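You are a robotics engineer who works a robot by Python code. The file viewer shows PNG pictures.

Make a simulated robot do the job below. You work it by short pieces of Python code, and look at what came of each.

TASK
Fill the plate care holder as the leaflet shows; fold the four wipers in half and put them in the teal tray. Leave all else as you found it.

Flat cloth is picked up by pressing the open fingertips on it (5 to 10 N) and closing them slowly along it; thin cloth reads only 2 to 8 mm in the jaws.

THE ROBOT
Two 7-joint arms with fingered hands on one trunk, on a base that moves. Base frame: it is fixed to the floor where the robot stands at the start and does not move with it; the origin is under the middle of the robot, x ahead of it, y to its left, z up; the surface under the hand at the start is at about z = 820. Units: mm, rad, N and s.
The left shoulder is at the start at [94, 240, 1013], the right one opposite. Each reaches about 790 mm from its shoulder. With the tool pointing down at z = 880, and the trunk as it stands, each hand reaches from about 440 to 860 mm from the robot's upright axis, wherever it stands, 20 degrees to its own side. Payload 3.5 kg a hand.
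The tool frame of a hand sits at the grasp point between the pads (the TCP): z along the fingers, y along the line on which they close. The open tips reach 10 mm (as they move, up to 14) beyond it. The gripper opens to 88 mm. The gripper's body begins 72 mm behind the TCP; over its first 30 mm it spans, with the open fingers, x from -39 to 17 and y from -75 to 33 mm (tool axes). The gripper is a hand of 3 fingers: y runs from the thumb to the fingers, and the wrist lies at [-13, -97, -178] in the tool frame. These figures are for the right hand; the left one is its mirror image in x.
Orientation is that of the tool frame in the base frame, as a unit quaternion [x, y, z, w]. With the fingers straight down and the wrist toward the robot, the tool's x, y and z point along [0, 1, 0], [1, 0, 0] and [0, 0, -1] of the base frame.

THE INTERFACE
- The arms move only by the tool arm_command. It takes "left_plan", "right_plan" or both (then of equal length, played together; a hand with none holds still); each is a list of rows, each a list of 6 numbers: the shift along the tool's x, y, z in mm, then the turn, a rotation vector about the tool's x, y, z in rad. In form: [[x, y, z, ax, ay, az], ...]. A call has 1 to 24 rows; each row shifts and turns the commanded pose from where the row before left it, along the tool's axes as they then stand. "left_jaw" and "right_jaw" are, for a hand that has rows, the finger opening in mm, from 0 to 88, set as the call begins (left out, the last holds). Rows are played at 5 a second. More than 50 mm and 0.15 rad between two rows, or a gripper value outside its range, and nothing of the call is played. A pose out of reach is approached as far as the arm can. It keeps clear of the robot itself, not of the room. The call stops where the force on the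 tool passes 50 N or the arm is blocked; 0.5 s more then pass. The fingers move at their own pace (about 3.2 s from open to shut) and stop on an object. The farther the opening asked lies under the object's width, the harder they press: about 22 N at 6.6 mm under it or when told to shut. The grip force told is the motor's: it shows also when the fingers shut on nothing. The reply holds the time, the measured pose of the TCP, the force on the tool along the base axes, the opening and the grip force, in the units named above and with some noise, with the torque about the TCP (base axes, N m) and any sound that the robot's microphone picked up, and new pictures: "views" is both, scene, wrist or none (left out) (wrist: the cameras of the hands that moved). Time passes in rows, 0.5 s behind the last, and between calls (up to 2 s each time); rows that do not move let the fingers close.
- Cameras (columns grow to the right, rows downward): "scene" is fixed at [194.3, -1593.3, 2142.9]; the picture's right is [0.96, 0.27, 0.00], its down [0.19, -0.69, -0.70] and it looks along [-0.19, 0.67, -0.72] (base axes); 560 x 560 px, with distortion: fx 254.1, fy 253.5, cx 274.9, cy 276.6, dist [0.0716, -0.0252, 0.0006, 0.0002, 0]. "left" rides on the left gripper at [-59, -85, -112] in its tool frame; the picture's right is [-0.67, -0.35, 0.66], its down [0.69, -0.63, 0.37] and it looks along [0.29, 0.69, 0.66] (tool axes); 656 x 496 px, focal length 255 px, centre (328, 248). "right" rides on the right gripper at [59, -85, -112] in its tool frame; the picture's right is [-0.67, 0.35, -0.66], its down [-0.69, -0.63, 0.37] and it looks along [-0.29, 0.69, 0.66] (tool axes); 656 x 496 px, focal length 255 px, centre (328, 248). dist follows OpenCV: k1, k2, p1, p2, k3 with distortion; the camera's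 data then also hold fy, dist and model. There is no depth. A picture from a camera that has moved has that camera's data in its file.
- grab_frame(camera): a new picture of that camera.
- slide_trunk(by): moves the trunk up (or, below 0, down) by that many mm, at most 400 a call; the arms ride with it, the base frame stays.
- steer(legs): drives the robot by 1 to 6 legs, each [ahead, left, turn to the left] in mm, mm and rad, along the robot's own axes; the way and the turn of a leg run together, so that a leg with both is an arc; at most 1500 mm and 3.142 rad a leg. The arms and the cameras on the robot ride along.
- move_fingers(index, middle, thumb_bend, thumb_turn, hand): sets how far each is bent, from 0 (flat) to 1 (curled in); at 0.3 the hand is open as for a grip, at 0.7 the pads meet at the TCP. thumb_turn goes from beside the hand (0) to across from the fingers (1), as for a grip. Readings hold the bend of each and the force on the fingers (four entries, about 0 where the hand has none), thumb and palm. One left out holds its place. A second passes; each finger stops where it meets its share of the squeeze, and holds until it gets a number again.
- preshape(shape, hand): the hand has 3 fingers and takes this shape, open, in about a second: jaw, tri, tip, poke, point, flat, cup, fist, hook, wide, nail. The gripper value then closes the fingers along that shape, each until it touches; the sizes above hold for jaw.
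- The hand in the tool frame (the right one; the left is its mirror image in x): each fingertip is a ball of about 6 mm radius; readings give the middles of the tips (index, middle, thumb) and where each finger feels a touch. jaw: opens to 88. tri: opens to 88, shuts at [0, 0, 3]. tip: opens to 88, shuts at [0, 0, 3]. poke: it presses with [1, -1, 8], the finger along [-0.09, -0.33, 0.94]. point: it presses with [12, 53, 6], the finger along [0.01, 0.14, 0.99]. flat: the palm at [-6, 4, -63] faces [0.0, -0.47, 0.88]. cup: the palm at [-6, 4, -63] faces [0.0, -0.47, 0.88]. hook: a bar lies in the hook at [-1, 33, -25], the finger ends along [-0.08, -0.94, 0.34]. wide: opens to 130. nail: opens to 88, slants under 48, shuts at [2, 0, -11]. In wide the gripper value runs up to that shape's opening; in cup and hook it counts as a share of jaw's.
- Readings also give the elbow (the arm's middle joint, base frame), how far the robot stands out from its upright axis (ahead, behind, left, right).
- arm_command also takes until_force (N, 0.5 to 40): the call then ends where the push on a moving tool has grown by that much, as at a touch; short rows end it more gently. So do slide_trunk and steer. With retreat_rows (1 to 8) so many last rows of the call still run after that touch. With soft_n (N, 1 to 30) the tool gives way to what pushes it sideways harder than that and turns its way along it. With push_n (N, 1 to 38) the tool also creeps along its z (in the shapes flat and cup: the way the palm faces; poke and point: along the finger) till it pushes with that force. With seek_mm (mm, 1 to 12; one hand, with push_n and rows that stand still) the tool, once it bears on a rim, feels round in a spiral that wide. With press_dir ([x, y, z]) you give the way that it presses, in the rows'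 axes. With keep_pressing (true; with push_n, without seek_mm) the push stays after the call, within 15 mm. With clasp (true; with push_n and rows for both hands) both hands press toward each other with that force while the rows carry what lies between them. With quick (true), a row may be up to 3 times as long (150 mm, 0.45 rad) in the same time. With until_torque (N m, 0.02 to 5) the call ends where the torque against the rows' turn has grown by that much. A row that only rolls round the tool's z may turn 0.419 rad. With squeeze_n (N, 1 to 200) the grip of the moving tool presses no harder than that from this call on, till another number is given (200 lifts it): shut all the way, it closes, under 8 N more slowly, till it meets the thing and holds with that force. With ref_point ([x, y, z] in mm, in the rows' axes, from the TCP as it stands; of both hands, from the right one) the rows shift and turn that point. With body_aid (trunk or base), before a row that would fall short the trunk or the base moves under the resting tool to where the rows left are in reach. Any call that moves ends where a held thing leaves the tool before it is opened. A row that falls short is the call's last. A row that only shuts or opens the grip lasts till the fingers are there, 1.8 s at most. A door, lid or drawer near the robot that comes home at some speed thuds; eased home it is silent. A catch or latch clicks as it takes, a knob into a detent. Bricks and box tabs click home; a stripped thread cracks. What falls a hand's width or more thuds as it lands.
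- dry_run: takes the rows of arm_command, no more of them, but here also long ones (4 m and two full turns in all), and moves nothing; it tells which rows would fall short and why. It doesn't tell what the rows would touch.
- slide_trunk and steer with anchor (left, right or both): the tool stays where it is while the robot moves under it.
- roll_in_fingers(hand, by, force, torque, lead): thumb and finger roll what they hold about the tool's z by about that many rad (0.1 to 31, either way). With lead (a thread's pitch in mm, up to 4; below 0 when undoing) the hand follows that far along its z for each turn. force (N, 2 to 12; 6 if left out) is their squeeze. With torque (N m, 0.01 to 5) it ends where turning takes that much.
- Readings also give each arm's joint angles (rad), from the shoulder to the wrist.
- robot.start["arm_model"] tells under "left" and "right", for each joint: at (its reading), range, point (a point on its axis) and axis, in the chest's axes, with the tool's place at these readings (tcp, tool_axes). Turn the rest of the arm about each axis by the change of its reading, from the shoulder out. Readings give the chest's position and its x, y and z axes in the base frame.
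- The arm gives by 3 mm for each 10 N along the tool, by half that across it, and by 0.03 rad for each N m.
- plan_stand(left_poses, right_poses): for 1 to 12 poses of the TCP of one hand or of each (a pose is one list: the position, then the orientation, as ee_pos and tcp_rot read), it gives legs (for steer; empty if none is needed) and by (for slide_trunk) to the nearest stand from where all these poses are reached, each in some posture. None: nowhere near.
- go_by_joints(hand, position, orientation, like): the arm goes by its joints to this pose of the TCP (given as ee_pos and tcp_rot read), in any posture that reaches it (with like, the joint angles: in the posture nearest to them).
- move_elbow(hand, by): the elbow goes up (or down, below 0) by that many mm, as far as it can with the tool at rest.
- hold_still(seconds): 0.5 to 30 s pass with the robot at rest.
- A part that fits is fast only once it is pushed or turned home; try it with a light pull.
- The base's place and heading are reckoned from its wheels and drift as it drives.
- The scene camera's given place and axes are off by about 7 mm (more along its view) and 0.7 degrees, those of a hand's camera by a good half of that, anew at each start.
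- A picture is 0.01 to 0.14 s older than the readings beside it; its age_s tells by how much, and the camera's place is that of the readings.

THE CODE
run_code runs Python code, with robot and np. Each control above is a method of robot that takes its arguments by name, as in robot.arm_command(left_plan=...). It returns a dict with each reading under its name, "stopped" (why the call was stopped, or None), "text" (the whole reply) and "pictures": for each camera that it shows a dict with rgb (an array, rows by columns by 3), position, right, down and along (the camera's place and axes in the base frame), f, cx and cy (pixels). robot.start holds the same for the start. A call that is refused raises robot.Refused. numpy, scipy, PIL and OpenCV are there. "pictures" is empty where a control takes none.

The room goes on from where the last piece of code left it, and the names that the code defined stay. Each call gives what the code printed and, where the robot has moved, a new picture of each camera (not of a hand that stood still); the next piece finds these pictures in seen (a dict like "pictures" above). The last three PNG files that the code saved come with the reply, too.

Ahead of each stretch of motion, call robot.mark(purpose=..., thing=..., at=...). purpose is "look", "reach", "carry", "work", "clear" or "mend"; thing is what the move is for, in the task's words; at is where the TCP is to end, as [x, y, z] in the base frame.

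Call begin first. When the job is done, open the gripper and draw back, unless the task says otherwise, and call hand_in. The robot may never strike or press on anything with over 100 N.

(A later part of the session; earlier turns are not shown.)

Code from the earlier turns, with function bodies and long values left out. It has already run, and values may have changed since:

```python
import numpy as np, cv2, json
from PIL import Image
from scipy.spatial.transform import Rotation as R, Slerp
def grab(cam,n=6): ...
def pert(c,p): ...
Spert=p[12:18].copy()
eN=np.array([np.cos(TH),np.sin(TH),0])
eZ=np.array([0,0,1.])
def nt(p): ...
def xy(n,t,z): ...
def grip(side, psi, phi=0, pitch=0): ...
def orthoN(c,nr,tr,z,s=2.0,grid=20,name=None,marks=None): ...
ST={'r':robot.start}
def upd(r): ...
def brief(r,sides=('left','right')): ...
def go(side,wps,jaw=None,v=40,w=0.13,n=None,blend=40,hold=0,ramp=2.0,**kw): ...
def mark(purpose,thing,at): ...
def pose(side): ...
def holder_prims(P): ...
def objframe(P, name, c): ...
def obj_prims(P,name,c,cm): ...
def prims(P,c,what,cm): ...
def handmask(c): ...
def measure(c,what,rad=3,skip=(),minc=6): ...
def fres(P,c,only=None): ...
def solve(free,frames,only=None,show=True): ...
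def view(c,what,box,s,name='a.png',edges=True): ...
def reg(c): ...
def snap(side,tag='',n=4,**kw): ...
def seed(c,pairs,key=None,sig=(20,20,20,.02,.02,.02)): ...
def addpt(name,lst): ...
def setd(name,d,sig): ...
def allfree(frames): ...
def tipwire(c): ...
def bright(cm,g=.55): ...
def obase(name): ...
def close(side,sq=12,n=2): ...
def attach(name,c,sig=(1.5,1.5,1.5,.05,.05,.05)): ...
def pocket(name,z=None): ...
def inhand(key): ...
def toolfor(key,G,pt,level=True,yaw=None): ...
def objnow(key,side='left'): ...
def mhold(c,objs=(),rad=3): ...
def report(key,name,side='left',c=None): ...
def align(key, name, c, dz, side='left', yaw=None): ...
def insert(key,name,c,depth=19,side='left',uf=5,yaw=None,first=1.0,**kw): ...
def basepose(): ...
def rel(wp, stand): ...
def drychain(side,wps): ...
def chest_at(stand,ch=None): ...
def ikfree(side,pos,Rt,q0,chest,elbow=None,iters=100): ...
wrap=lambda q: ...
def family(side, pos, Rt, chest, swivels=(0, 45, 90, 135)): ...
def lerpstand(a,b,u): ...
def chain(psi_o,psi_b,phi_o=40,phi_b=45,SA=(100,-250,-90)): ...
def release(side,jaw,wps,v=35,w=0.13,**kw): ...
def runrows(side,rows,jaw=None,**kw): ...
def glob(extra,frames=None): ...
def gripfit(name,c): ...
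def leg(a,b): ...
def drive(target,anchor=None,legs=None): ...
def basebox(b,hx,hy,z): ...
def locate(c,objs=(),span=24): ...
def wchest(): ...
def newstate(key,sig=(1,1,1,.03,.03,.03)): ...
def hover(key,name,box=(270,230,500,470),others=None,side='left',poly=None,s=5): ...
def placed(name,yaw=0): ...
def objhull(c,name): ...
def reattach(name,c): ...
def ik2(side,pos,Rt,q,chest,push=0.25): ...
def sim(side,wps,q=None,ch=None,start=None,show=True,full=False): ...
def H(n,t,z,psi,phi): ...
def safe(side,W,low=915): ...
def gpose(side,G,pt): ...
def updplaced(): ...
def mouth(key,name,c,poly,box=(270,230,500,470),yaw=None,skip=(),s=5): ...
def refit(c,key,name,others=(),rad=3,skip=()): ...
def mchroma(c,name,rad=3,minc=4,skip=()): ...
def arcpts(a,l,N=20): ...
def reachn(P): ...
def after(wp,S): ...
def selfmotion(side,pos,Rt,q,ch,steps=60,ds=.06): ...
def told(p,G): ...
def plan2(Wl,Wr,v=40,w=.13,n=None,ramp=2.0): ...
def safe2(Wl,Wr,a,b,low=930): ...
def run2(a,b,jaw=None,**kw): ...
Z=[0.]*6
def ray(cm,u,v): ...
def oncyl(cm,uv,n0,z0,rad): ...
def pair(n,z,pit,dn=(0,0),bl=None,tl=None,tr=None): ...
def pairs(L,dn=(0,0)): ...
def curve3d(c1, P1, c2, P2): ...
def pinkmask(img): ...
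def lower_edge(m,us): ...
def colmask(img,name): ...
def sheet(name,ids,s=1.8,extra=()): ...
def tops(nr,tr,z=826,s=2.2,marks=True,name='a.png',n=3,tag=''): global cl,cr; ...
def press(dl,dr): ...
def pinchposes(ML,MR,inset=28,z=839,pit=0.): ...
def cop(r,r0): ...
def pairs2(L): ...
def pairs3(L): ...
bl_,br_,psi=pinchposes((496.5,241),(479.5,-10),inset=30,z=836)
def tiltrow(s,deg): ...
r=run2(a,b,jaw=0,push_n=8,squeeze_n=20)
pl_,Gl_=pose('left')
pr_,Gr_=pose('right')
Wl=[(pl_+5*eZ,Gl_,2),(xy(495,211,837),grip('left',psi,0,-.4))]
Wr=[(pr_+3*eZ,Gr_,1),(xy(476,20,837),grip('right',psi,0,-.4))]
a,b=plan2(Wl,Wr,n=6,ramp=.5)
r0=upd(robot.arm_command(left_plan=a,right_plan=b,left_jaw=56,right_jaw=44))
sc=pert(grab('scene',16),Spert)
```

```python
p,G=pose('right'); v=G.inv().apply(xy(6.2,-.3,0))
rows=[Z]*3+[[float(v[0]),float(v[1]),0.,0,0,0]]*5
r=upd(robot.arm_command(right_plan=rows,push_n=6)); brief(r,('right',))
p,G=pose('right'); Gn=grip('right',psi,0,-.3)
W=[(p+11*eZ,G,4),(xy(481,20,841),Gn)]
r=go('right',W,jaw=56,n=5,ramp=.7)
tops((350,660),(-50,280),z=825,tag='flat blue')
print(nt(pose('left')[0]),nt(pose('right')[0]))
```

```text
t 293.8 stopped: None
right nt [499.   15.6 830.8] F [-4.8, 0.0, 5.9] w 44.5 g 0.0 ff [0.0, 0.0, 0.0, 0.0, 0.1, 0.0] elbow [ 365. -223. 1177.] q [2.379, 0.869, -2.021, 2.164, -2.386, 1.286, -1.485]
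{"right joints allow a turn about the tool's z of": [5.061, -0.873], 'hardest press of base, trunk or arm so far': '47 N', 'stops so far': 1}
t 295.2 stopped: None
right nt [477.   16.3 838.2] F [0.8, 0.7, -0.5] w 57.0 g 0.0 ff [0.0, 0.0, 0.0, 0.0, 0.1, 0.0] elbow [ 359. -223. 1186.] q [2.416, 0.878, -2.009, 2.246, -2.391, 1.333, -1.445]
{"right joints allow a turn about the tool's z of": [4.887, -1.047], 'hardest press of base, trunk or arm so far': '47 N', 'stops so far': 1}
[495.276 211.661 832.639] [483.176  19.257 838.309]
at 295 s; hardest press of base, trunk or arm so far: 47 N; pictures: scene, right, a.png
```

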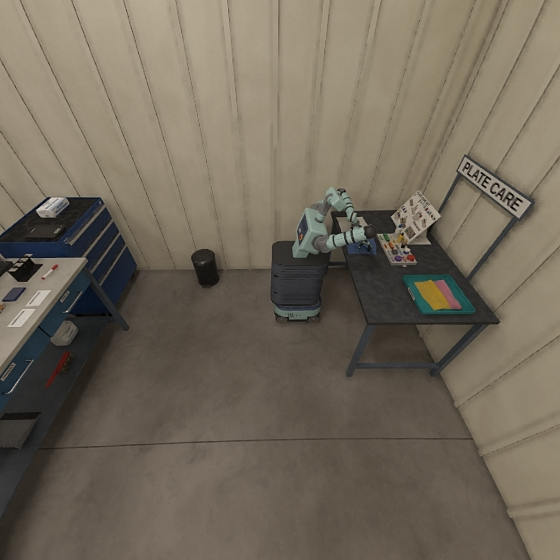

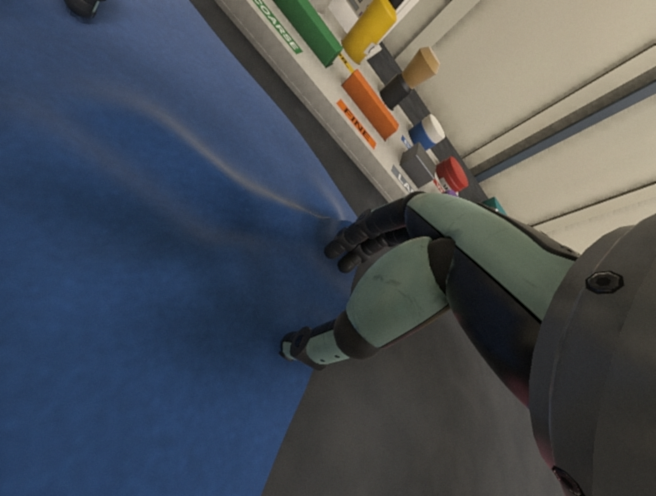

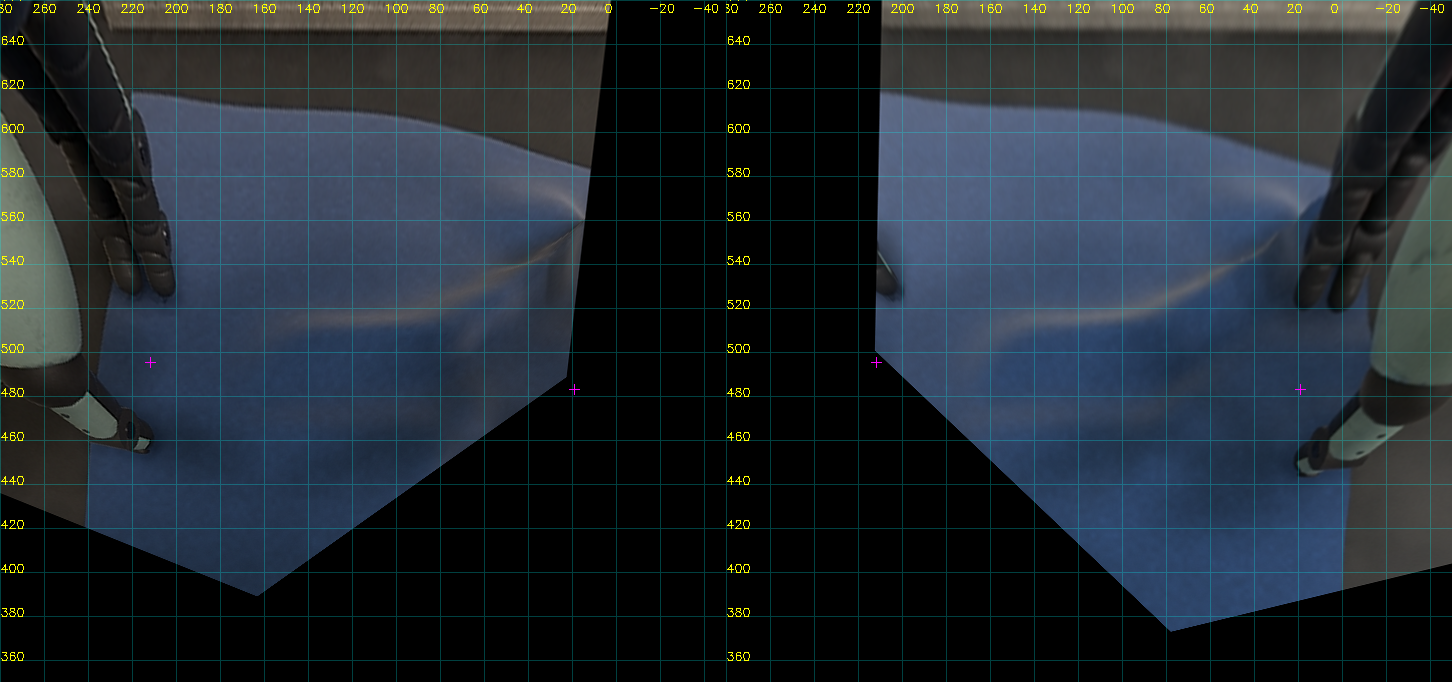

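```python
sc=pert(grab('scene',16),Spert); Image.fromarray(orthoN(sc,(320,660),(-50,280),825,2.2,20)).save('b.png')
r0=ST['r']
mark('work','wipers',(bl_[0]+br_[0])/2-6*eZ-27*eN)
r=run2([Z]*6,[[0,-1.5,3,0,0,0]]+[Z]*5,push_n=7); cop(r,r0)
print(nt(pose('left')[0]),nt(pose('right')[0]))
```

```text
t 296.9 stopped: None
left nt [489.9 208.4 831.1] F [0.2, 0.1, 8.6] w 58.7 g 3.5 ff [0.0, 0.1, 0.0, 0.0, 0.0, 0.0] elbow [ 347.  503. 1075.] q [1.868, 1.175, -1.497, 2.302, 1.415, -1.567, 2.079]
right nt [475.   16.5 830.4] F [1.2, 0.7, 8.2] w 57.0 g 0.0 ff [0.0, 0.0, 0.1, 0.0, 0.1, 0.0] elbow [ 363. -220. 1181.] q [2.396, 0.86, -2.019, 2.248, -2.428, 1.339, -1.415]
{'left_mean force': [0.09, 0.5, 7.17], 'right_mean force': [1.34, 0.52, 6.07], "left joints allow a turn about the tool's z of": [2.443, -1.571], "right joints allow a turn about the tool's z of": [5.061, -1.047], 'hardest press of base, trunk or arm so far': '47 N', 'stops so far': 1}
left dF [-0.4 -0.3 10. ] dT [ 0.21 -0.28 -0.03] centre of push n,t [28. 21.] tool z [ 0.002  0.004 -1.   ] [[-4.7, 34.3, 2.9], [8.6, 33.2, 3.5], [-0.1, -33.3, 2.9]]
right dF [ 0.4 -0.1  8.7] dT [-0.24 -0.19  0.13] centre of push n,t [ 22. -27.] tool z [ 0.002 -0.003 -1.   ] [[4.8, 34.0, 4.1], [-8.4, 34.0, 3.0], [-0.8, -35.4, 2.7]]
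[495.792 211.295 831.239] [481.147  19.458 830.508]
at 297 s; hardest press of base, trunk or arm so far: 47 N; pictures: scene, right, left, b.png
```

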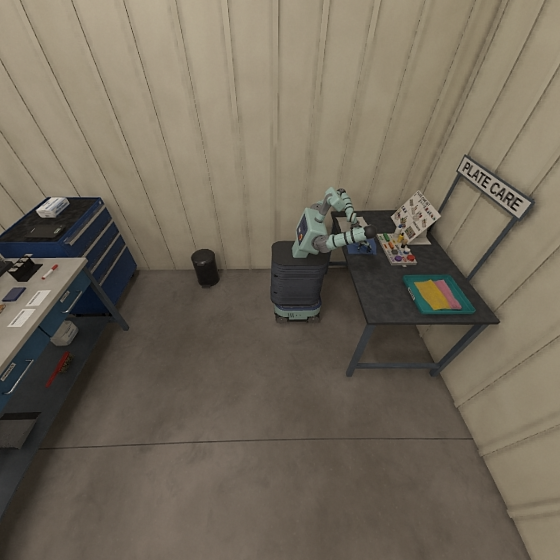

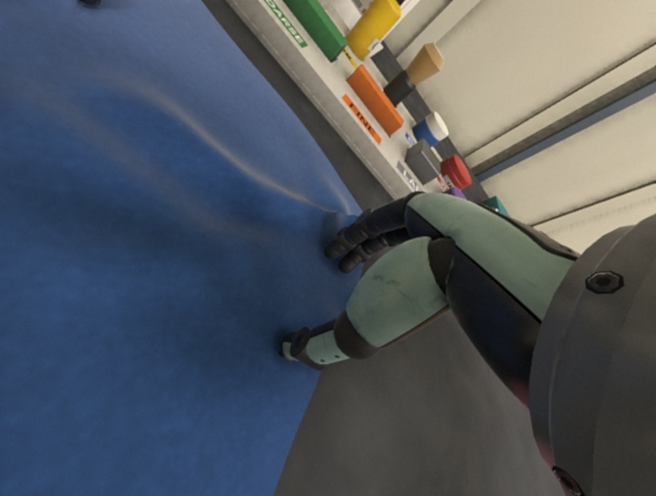

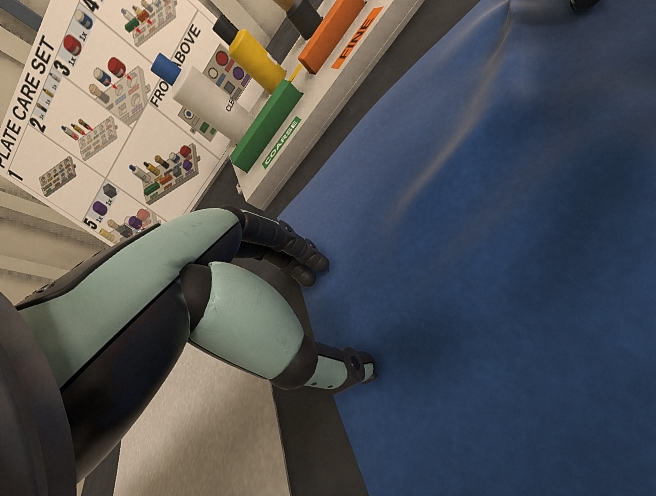

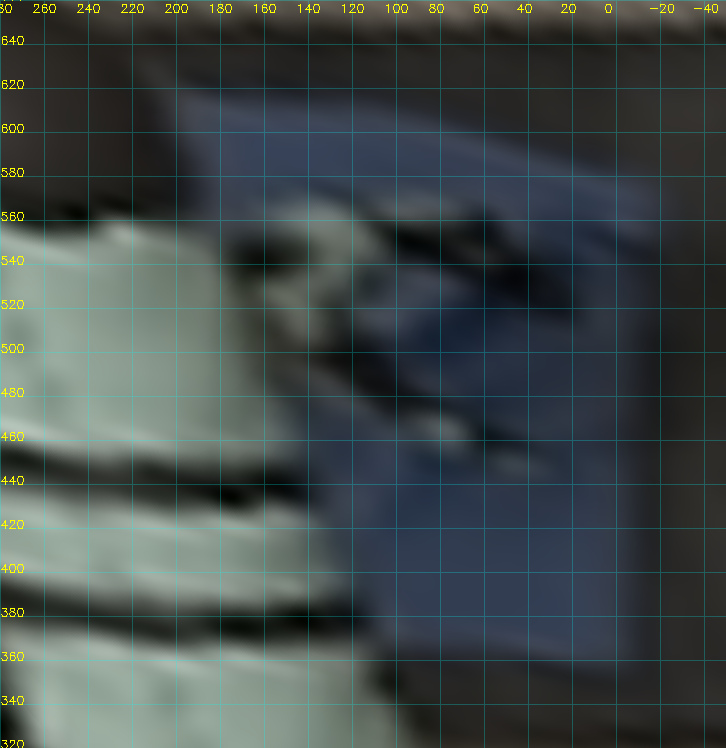

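```python
rows=[[0,-3.,0,0,0,0]]*9+[Z]*2
r=run2(rows,rows,jaw=0,push_n=7,squeeze_n=20); cop(r,r0)
tops((330,640),(-50,280),z=825,tag='pinch blue')
sc=pert(grab('scene',16),Spert); Image.fromarray(orthoN(sc,(320,660),(-50,280),825,2.2,20)).save('b.png')
```

```text
t 299.2 stopped: stopped in row 10 (left hand): the held thing left the tool; the commanded pose is now the measured one
left nt [468.  209.3 830.9] F [2.5, 1.3, 2.4] w 0.0 g 0.0 ff [0.1, 0.0, 0.0, 0.1, 0.1, 0.0] elbow [ 344.  507. 1078.] q [1.876, 1.192, -1.503, 2.386, 1.426, -1.613, 2.155]
right nt [452.8  18.2 831.2] F [-0.6, -0.2, 3.0] w 37.7 g 0.0 ff [0.0, 0.1, 0.0, 0.0, 0.1, 0.0] elbow [ 361. -216. 1186.] q [2.416, 0.853, -2.007, 2.323, -2.445, 1.386, -1.36]
{"left joints allow a turn about the tool's z of": [2.618, -0.698], "right joints allow a turn about the tool's z of": [4.887, -1.047], 'hardest press of base, trunk or arm so far': '47 N', 'stops so far': 1, 'stopped in row 10 (left hand)': 'the held thing left the tool; the commanded pose is now the measured one'}
left dF [2.1 0.2 3.8] dT [ 0.08 -0.1   0.06] centre of push n,t [25. 20.] tool z [ 0.  0. -1.] [[-4.5, 9.9, 2.7], [8.8, 0.7, 2.9], [-1.3, -4.0, 2.3]]
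right dF [-1.6 -0.5  3.5] dT [-0.08 -0.14  0.08] centre of push n,t [ 41. -22.] tool z [-0.001 -0.003 -1.   ] [[5.3, 27.5, 3.2], [-9.0, 44.3, 4.4], [0.8, -13.3, 3.2]]
at 299 s; hardest press of base, trunk or arm so far: 47 N; pictures: scene, right, left, a.png, b.png
```

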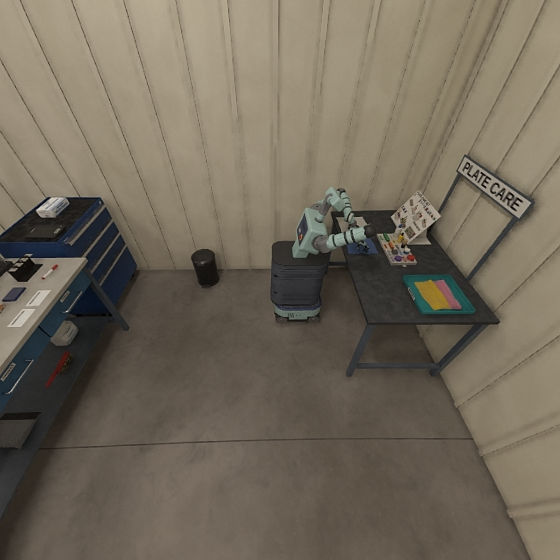

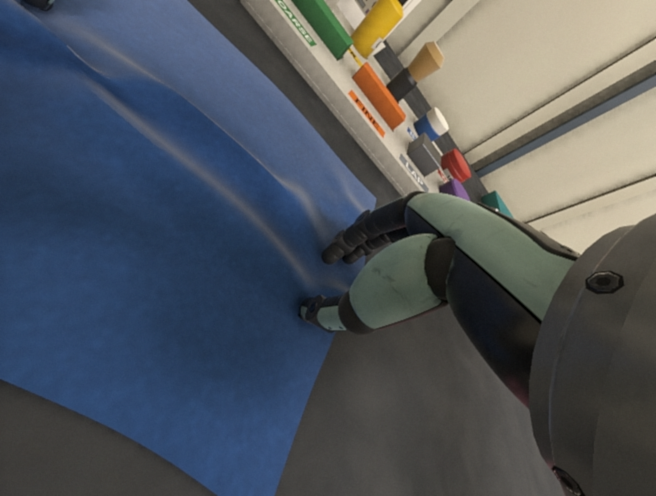

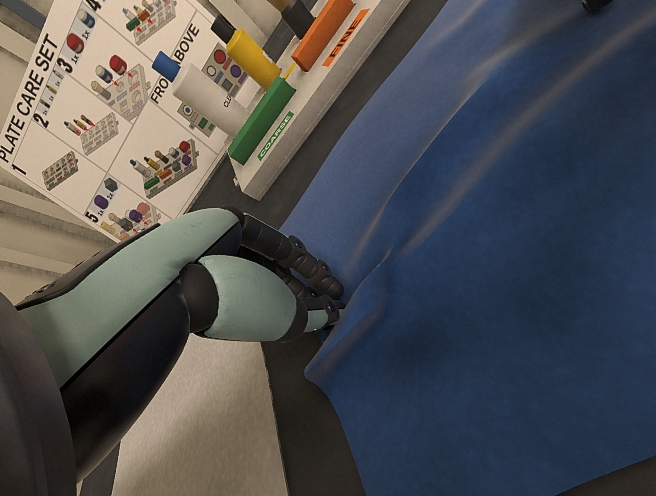

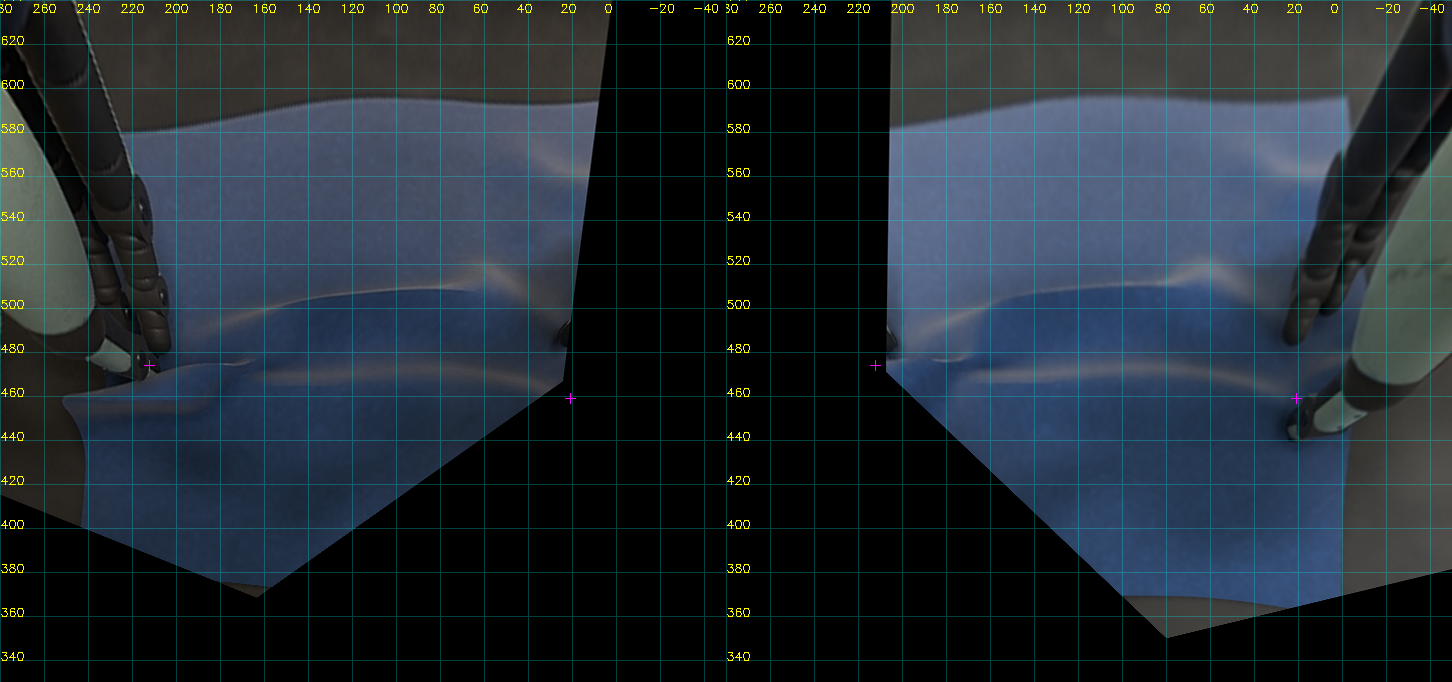

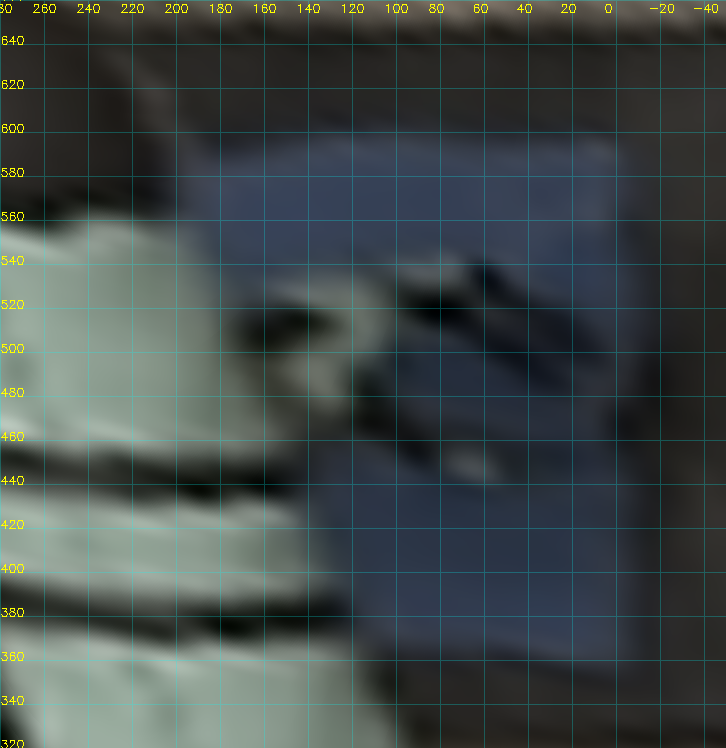

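```python
mark('mend','wipers',xy(472,116,831))
pl_,Gl_=pose('left'); pr_,Gr_=pose('right')
Wl=[(pl_+26*eZ+2*eN,Gl_,8),(xy(464,211,859),grip('left',psi,0,.5))]; Wr=[(pr_+20*eZ,Gr_,8),(xy(482,22,853),grip('right',psi,0,.5))]
a,b=plan2(Wl,Wr,n=5,ramp=.7)
r0=run2(a+[Z]*3,b+[Z]*3,jaw=52)
tops((330,640),(-50,280),z=825,tag='free blue')
```

```text
t 301.2 stopped: None
left nt [458.6 207.9 857.7] F [1.5, 0.1, -1.7] w 53.2 g 0.1 ff [0.0, 0.1, 0.0, 0.0, 0.0, 0.0] elbow [ 338.  508. 1096.] q [1.95, 1.218, -1.477, 2.424, 1.527, -1.646, 2.173]
right nt [476.6  19.2 851.9] F [-1.4, 0.1, -0.1] w 51.9 g 0.1 ff [0.0, 0.0, 0.0, 0.1, 0.0, 0.0] elbow [ 354. -224. 1193.] q [2.443, 0.888, -1.991, 2.25, -2.365, 1.349, -1.466]
{'left_mean force': [1.35, 0.07, -1.63], 'right_mean force': [-1.1, -0.07, -0.37], "left joints allow a turn about the tool's z of": [2.443, -1.571], "right joints allow a turn about the tool's z of": [4.887, -1.047], 'hardest press of base, trunk or arm so far': '47 N', 'stops so far': 1}
at 301 s; hardest press of base, trunk or arm so far: 47 N; pictures: scene, right, left, a.png
```

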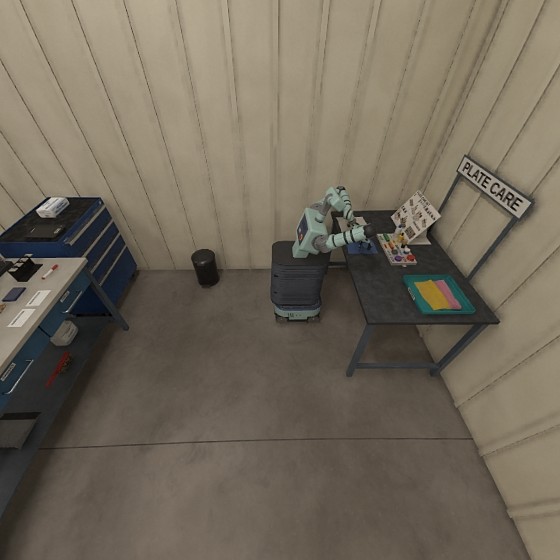

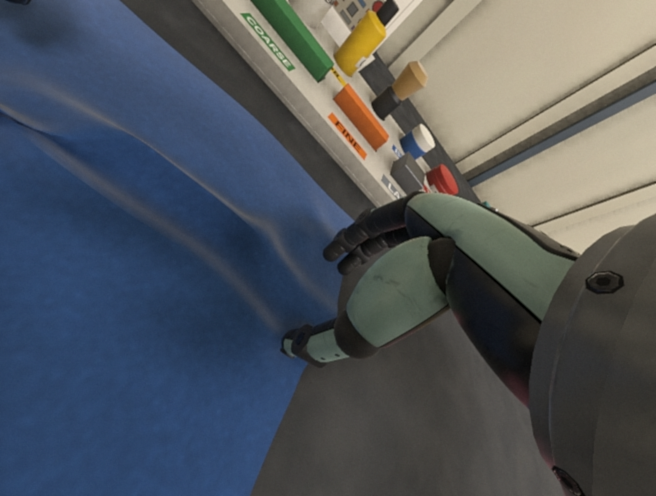

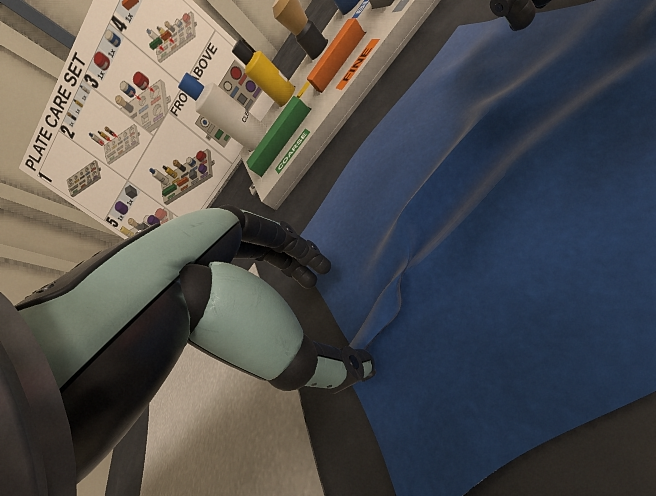

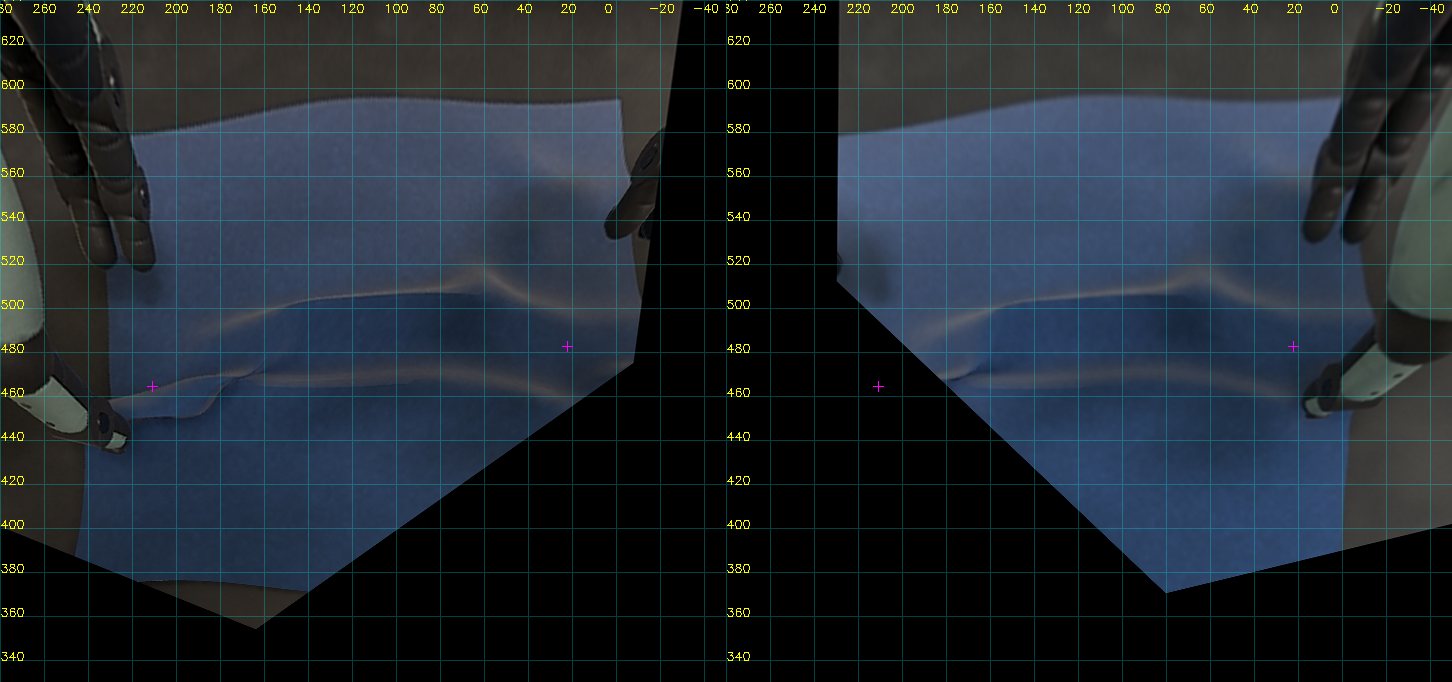

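```python
Gn=grip('left',psi,0,.3)
W=[(xy(520,209,853),Gn,15),(xy(536,208,835),Gn)]
safe('left',W); r=go('left',W,v=25,ramp=1)
v=Gn.inv().apply(xy(7,0,0))
r=upd(robot.arm_command(left_plan=[Z]*3+[[float(v[0]),float(v[1]),0.,0,0,0]]*6,push_n=6)); brief(r,('left',))
p,G=pose('left')
W=[(p+24*eZ,G,10),(xy(496,210,853),grip('left',psi,0,.5))]
r0=go('left',W,jaw=56,v=25,ramp=1)
tops((330,640),(-50,280),z=825,tag='flat blue')
sc=pert(grab('scene',16),Spert); Image.fromarray(orthoN(sc,(320,660),(-50,280),825,2.2,20)).save('b.png')
```

```text
elbow lowest 1070 err 0.0 q [ 1.85  1.14 -1.47  2.16  1.42 -1.51  1.95] | every row is in reach
t 302.8 stopped: None
left nt [530.  205.  834.3] F [0.4, 0.0, -1.5] w 53.2 g 0.0 ff [0.0, 0.0, 0.1, 0.1, 0.0, 0.0] elbow [ 355.  496. 1069.] q [1.847, 1.138, -1.461, 2.155, 1.417, -1.511, 1.948]
{"left joints allow a turn about the tool's z of": [2.443, -1.571], 'hardest press of base, trunk or arm so far': '47 N', 'stops so far': 1}
t 305.1 stopped: None
left nt [570.1 204.2 830.5] F [-3.2, -0.6, 5.0] w 53.7 g 7.2 ff [0.0, 0.1, 0.1, 0.0, 0.0, 0.1] elbow [ 363.  486. 1059.] q [1.819, 1.087, -1.442, 1.986, 1.407, -1.438, 1.808]
{"left joints allow a turn about the tool's z of": [2.443, -1.745], 'hardest press of base, trunk or arm so far': '47 N', 'stops so far': 1}
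t 306.7 stopped: None
left nt [492.1 208.1 850. ] F [1.6, 0.7, -1.4] w 55.6 g 0.0 ff [0.0, 0.0, 0.1, 0.0, 0.1, 0.0] elbow [ 344.  506. 1082.] q [1.887, 1.192, -1.45, 2.307, 1.477, -1.604, 2.077]
{"left joints allow a turn about the tool's z of": [2.443, -1.571], 'hardest press of base, trunk or arm so far': '47 N', 'stops so far': 1}
at 307 s; hardest press of base, trunk or arm so far: 47 N; pictures: scene, left, a.png, b.png
```

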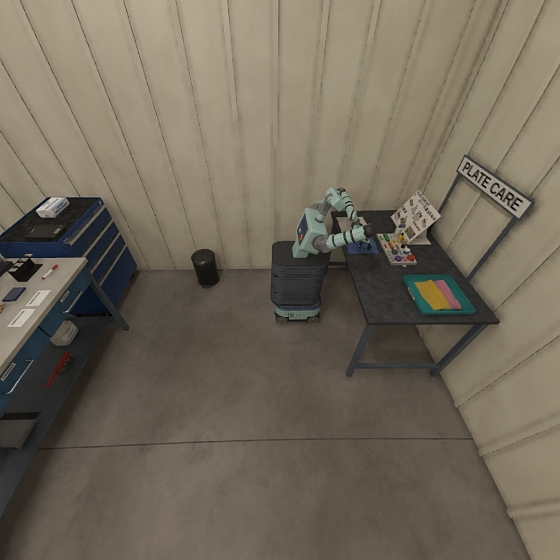

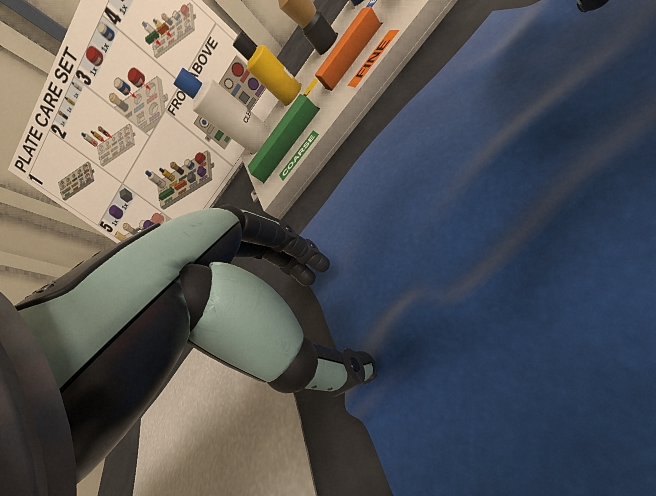

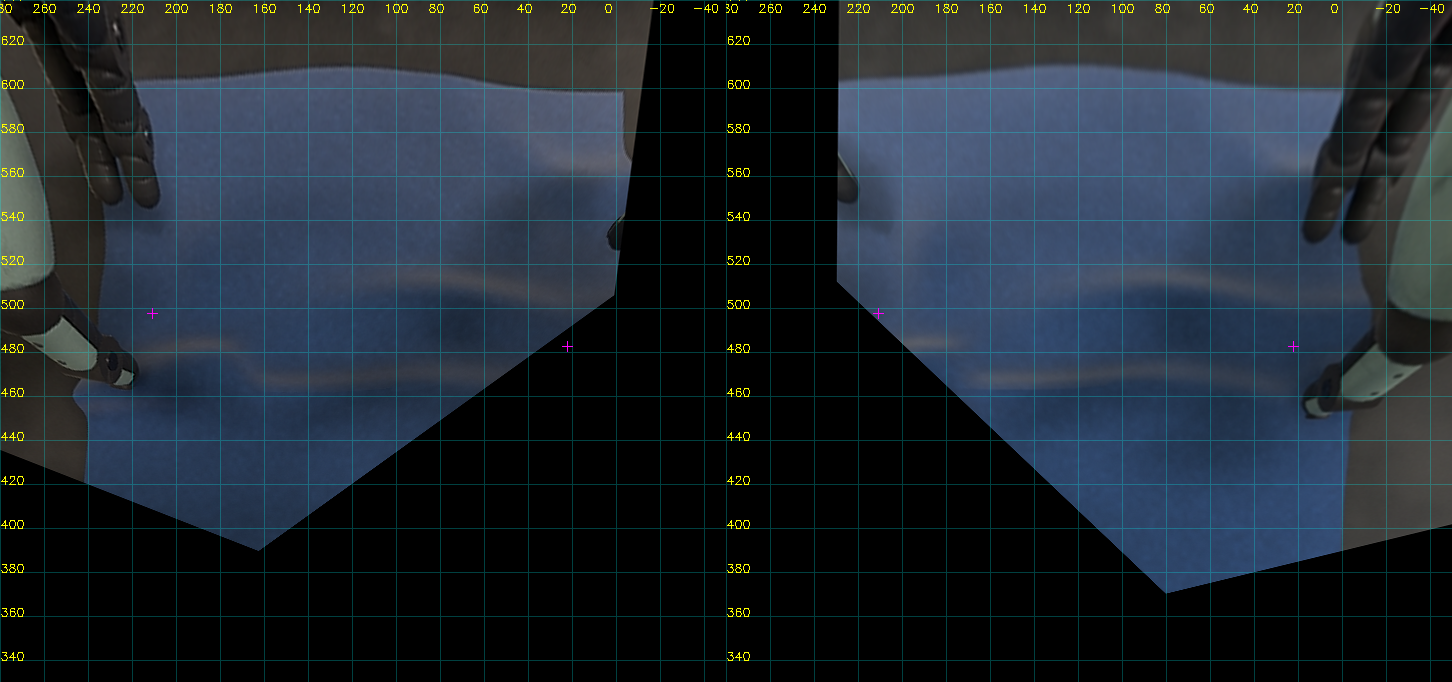

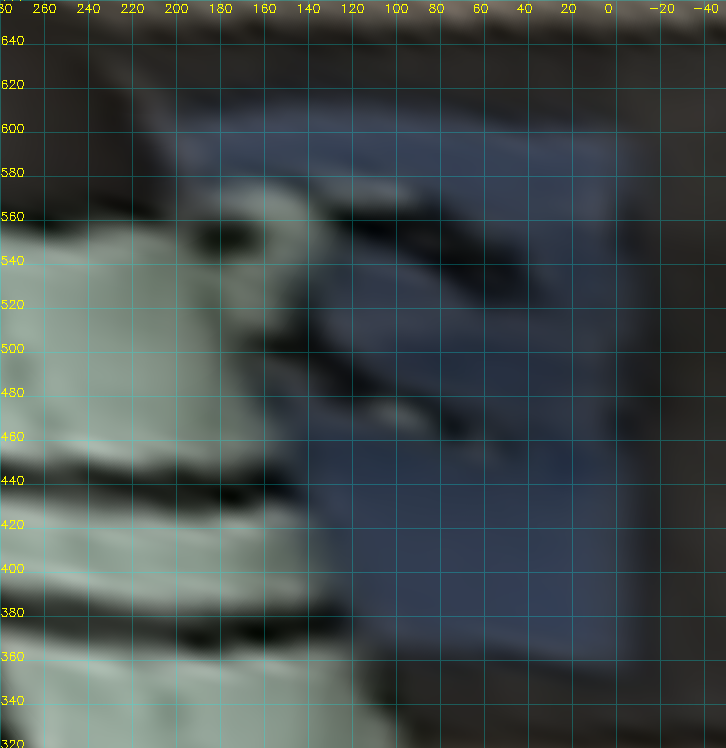

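```python
Wl=[(xy(484,210,848),grip('left',psi,0,.4),5),(xy(484,210,838),grip('left',psi,0,.4))]; Wr=[(xy(481.5,23,836),grip('right',psi,0,.3))]
a,b=plan2(Wl,Wr,n=4,ramp=.7)
mark('work','wipers',xy(482,116,831))
r0=upd(robot.arm_command(left_plan=a,right_plan=b,left_jaw=62,right_jaw=56)); brief(r0)
r=run2([Z]*6,[Z]*6,push_n=7); cop(r,r0)
```

```text
t 308.0 stopped: None
left nt [478.3 206.5 838. ] F [0.8, -0.8, -1.3] w 62.1 g 0.0 ff [0.0, 0.0, 0.0, 0.0, 0.1, 0.1] elbow [ 347.  505. 1077.] q [1.871, 1.18, -1.47, 2.354, 1.449, -1.628, 2.129]
right nt [475.3  20.  835.7] F [0.3, 0.2, -0.3] w 55.3 g 0.0 ff [0.1, 0.1, 0.0, 0.1, 0.0, 0.0] elbow [ 361. -218. 1184.] q [2.409, 0.86, -2.005, 2.251, -2.417, 1.351, -1.422]
{"left joints allow a turn about the tool's z of": [2.443, -0.698], "right joints allow a turn about the tool's z of": [4.887, -1.047], 'hardest press of base, trunk or arm so far': '47 N', 'stops so far': 1}
t 309.5 stopped: None
left nt [478.2 206.6 830.4] F [3.1, 0.1, 8.9] w 62.1 g 0.0 ff [0.0, 0.1, 0.0, 0.1, 0.0, 0.0] elbow [ 349.  504. 1071.] q [1.847, 1.171, -1.477, 2.347, 1.417, -1.623, 2.133]
right nt [475.3  19.9 830.4] F [0.2, 0.1, 7.9] w 54.7 g 0.0 ff [0.0, 0.1, 0.0, 0.0, 0.0, 0.0] elbow [ 364. -217. 1180.] q [2.393, 0.852, -2.011, 2.246, -2.436, 1.349, -1.408]
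{'left_mean force': [1.56, -0.3, 3.98], 'right_mean force': [0.38, 0.23, 3.86], "left joints allow a turn about the tool's z of": [2.618, -0.698], "right joints allow a turn about the tool's z of": [5.061, -1.047], 'hardest press of base, trunk or arm so far': '47 N', 'stops so far': 1}
left dF [ 2.5  0.2 10.2] dT [-0.    0.16 -0.12] centre of push n,t [-15.  -0.] tool z [ 0.01   0.007 -1.   ] [[-5.1, 36.3, 2.8], [8.9, 38.5, 2.8], [0.3, -36.7, 2.9]]
right dF [-0.1 -0.1  8.2] dT [-0.07 -0.01  0.05] centre of push n,t [ 1. -8.] tool z [ 0.007  0.    -1.   ] [[5.5, 34.2, 3.3], [-9.5, 34.6, 3.0], [-0.7, -33.9, 2.6]]
at 310 s; hardest press of base, trunk or arm so far: 47 N; pictures: scene, right, left
```

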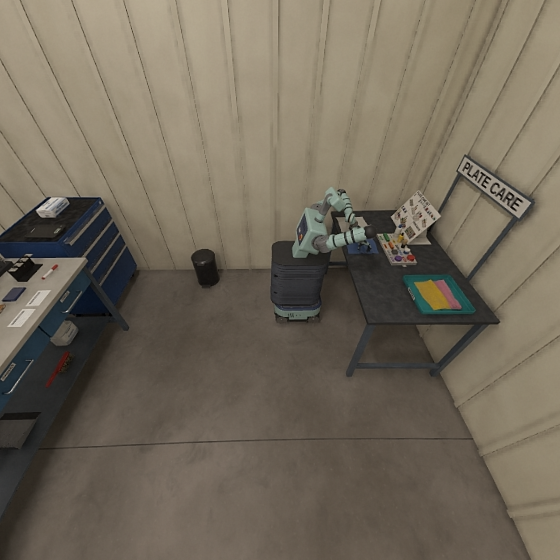

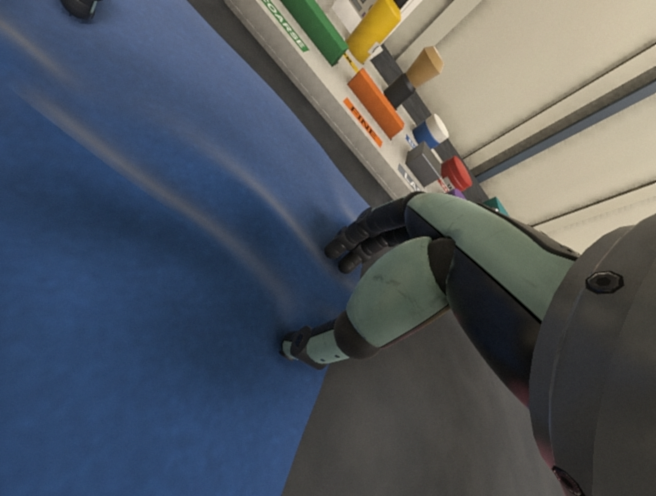

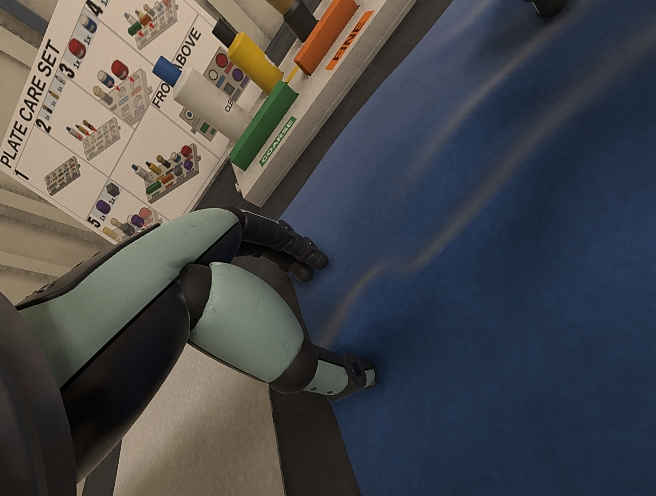

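```python
r=run2([Z]*4,[Z]*4,jaw=0,push_n=6.5,squeeze_n=20); cop(r,r0)
tops((330,640),(-50,280),z=825,tag='pinch blue')
sc=pert(grab('scene',16),Spert); Image.fromarray(orthoN(sc,(320,660),(-50,280),825,2.2,20)).save('b.png')
```

```text
t 312.6 stopped: None
left nt [479.1 208.  829.1] F [2.8, 2.1, 6.1] w 13.1 g 20.1 ff [0.0, 0.0, 0.0, 0.0, 0.0, 0.1] elbow [ 348.  504. 1070.] q [1.841, 1.173, -1.477, 2.349, 1.407, -1.623, 2.135]
right nt [475.2  21.2 830.3] F [-0.8, 2.6, 8.7] w 9.0 g 19.6 ff [0.0, 0.0, 0.1, 0.0, 0.0, 0.0] elbow [ 364. -217. 1180.] q [2.393, 0.852, -2.011, 2.25, -2.442, 1.351, -1.403]
{'left_mean force': [2.87, 0.18, 4.14], 'right_mean force': [-0.37, 1.61, 5.71], "left joints allow a turn about the tool's z of": [2.618, -0.698], "right joints allow a turn about the tool's z of": [5.061, -1.047], 'hardest press of base, trunk or arm so far': '47 N', 'stops so far': 1}
left dF [2.8 2.2 7.4] dT [-0.09 -0.05 -0.19] centre of push n,t [  6. -12.] tool z [ 0.015  0.003 -1.   ] [[-7.1, 6.0, 1.8], [8.9, 10.9, 0.0], [-1.6, -4.9, -1.0]]
right dF [-0.4  2.6  9. ] dT [-0.09  0.12 -0.16] centre of push n,t [-13. -10.] tool z [ 0.009  0.001 -1.   ] [[4.6, -0.7, 2.8], [-8.5, 10.5, 0.4], [-0.8, -9.9, 1.2]]
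at 314 s; hardest press of base, trunk or arm so far: 47 N; pictures: scene, right, left, a.png, b.png
```

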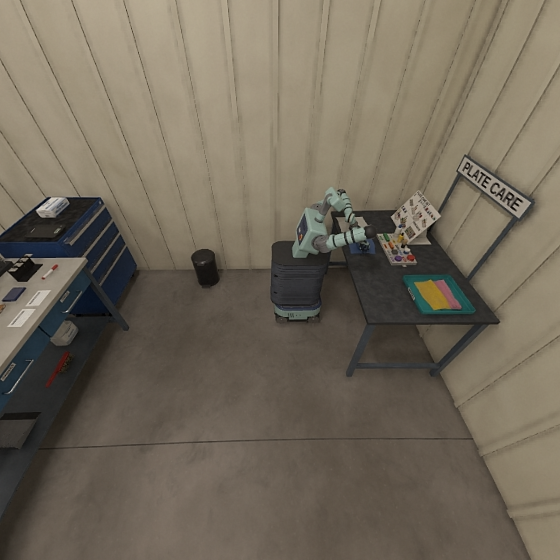

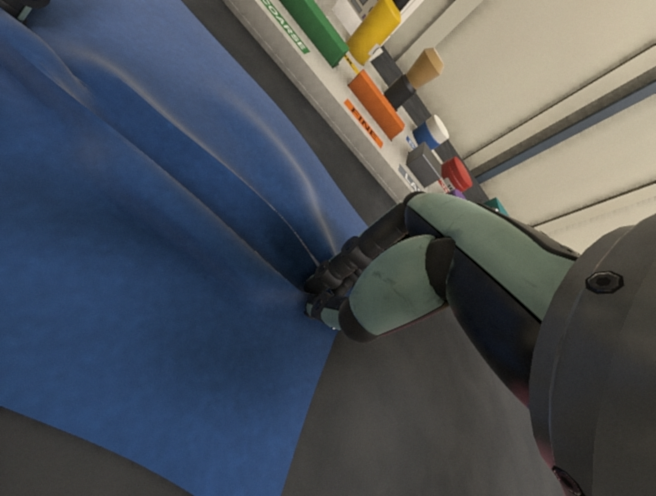

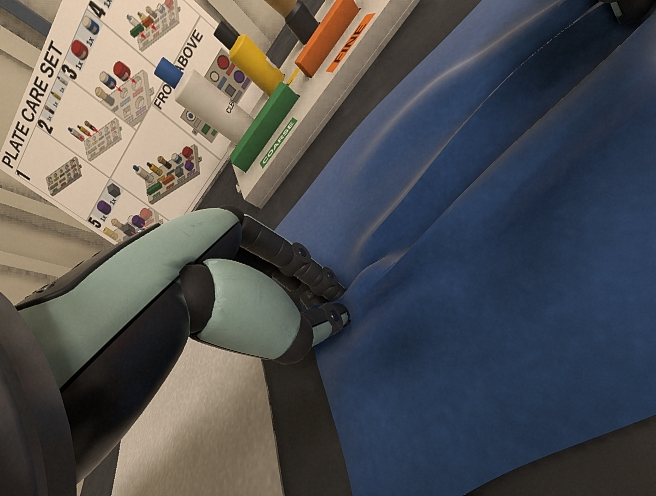

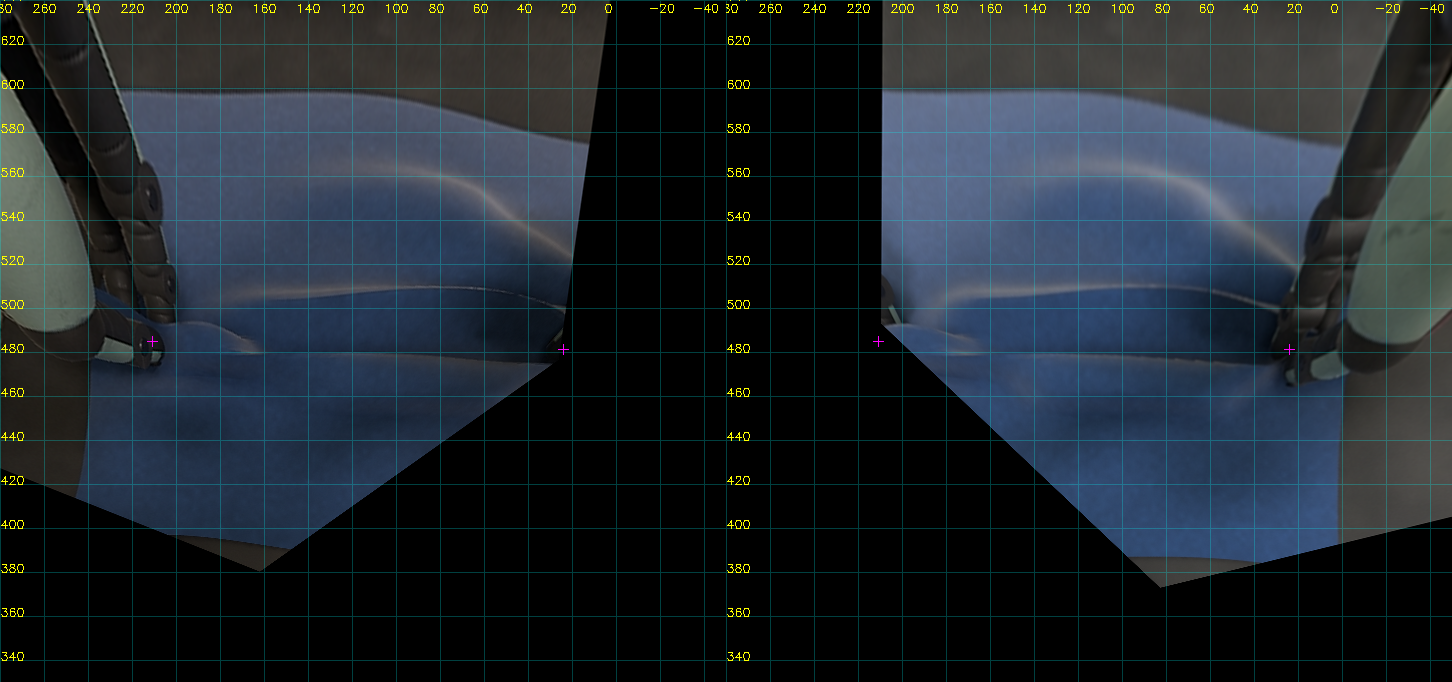

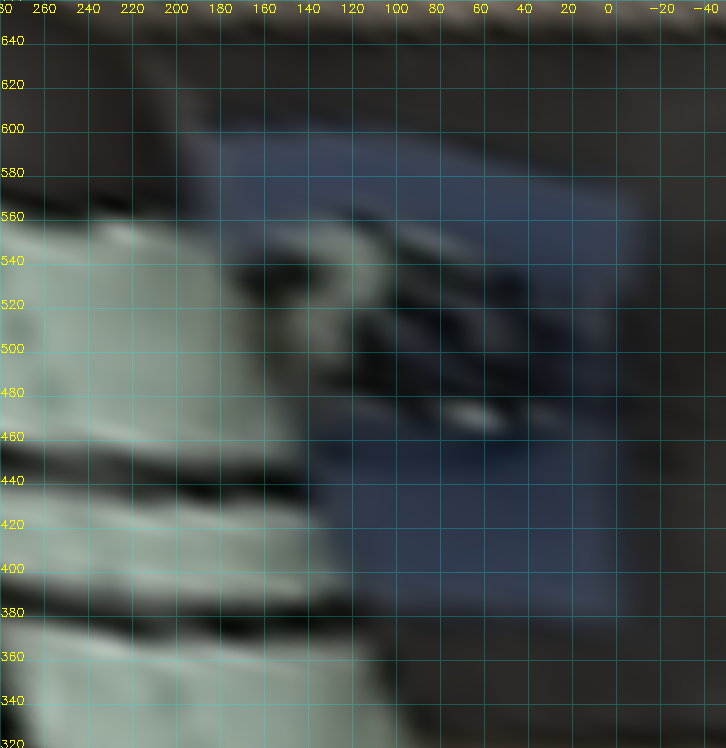

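```python
pl_,Gl_=pose('left'); pr_,Gr_=pose('right')
Wl=[(pl_+55*eZ,Gl_)]; Wr=[(pr_+54*eZ,Gr_)]
a,b=plan2(Wl,Wr,v=14,ramp=2); safe2(Wl,Wr,a,b)
mark('work','wipers',xy(485,116,990)); r=run2(a,b)
print(r['left_fingertips'],r['right_fingertips'])
tops((330,640),(-50,280),z=825,tag='lift blue')
```

```text
left elbow lowest 1079 err 0.0 q [ 1.97  1.22 -1.42  2.34  1.61 -1.65  2.08]
right elbow lowest 1188 err 0.0 q [ 2.51  0.93 -1.96  2.24 -2.26  1.36 -1.55]
6 rows: every row is in reach
t 315.3 stopped: None
left nt [478.7 206.7 881.1] F [1.8, -1.0, -1.5] w 0.7 g 20.1 ff [0.0, 0.1, 0.0, 0.1, 0.0, 0.0] elbow [ 338.  506. 1102.] q [1.967, 1.218, -1.417, 2.344, 1.606, -1.653, 2.08]
right nt [474.9  20.  880.3] F [-0.2, 1.8, -0.4] w 2.2 g 20.3 ff [0.1, 0.0, 0.0, 0.0, 0.0, 0.0] elbow [ 341. -232. 1207.] q [2.501, 0.927, -1.958, 2.25, -2.281, 1.36, -1.536]
{"left joints allow a turn about the tool's z of": [2.269, -1.571], "right joints allow a turn about the tool's z of": [4.887, -1.047], 'hardest press of base, trunk or arm so far': '47 N', 'stops so far': 1}
[[-4.5, 2.8, 5.3], [9.5, 7.1, 3.0], [0.1, -6.1, 2.5]] [[5.7, -1.2, 2.0], [-8.8, 7.9, 1.1], [-3.3, -5.9, 0.3]]
at 316 s; hardest press of base, trunk or arm so far: 47 N; pictures: scene, right, left, a.png
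```

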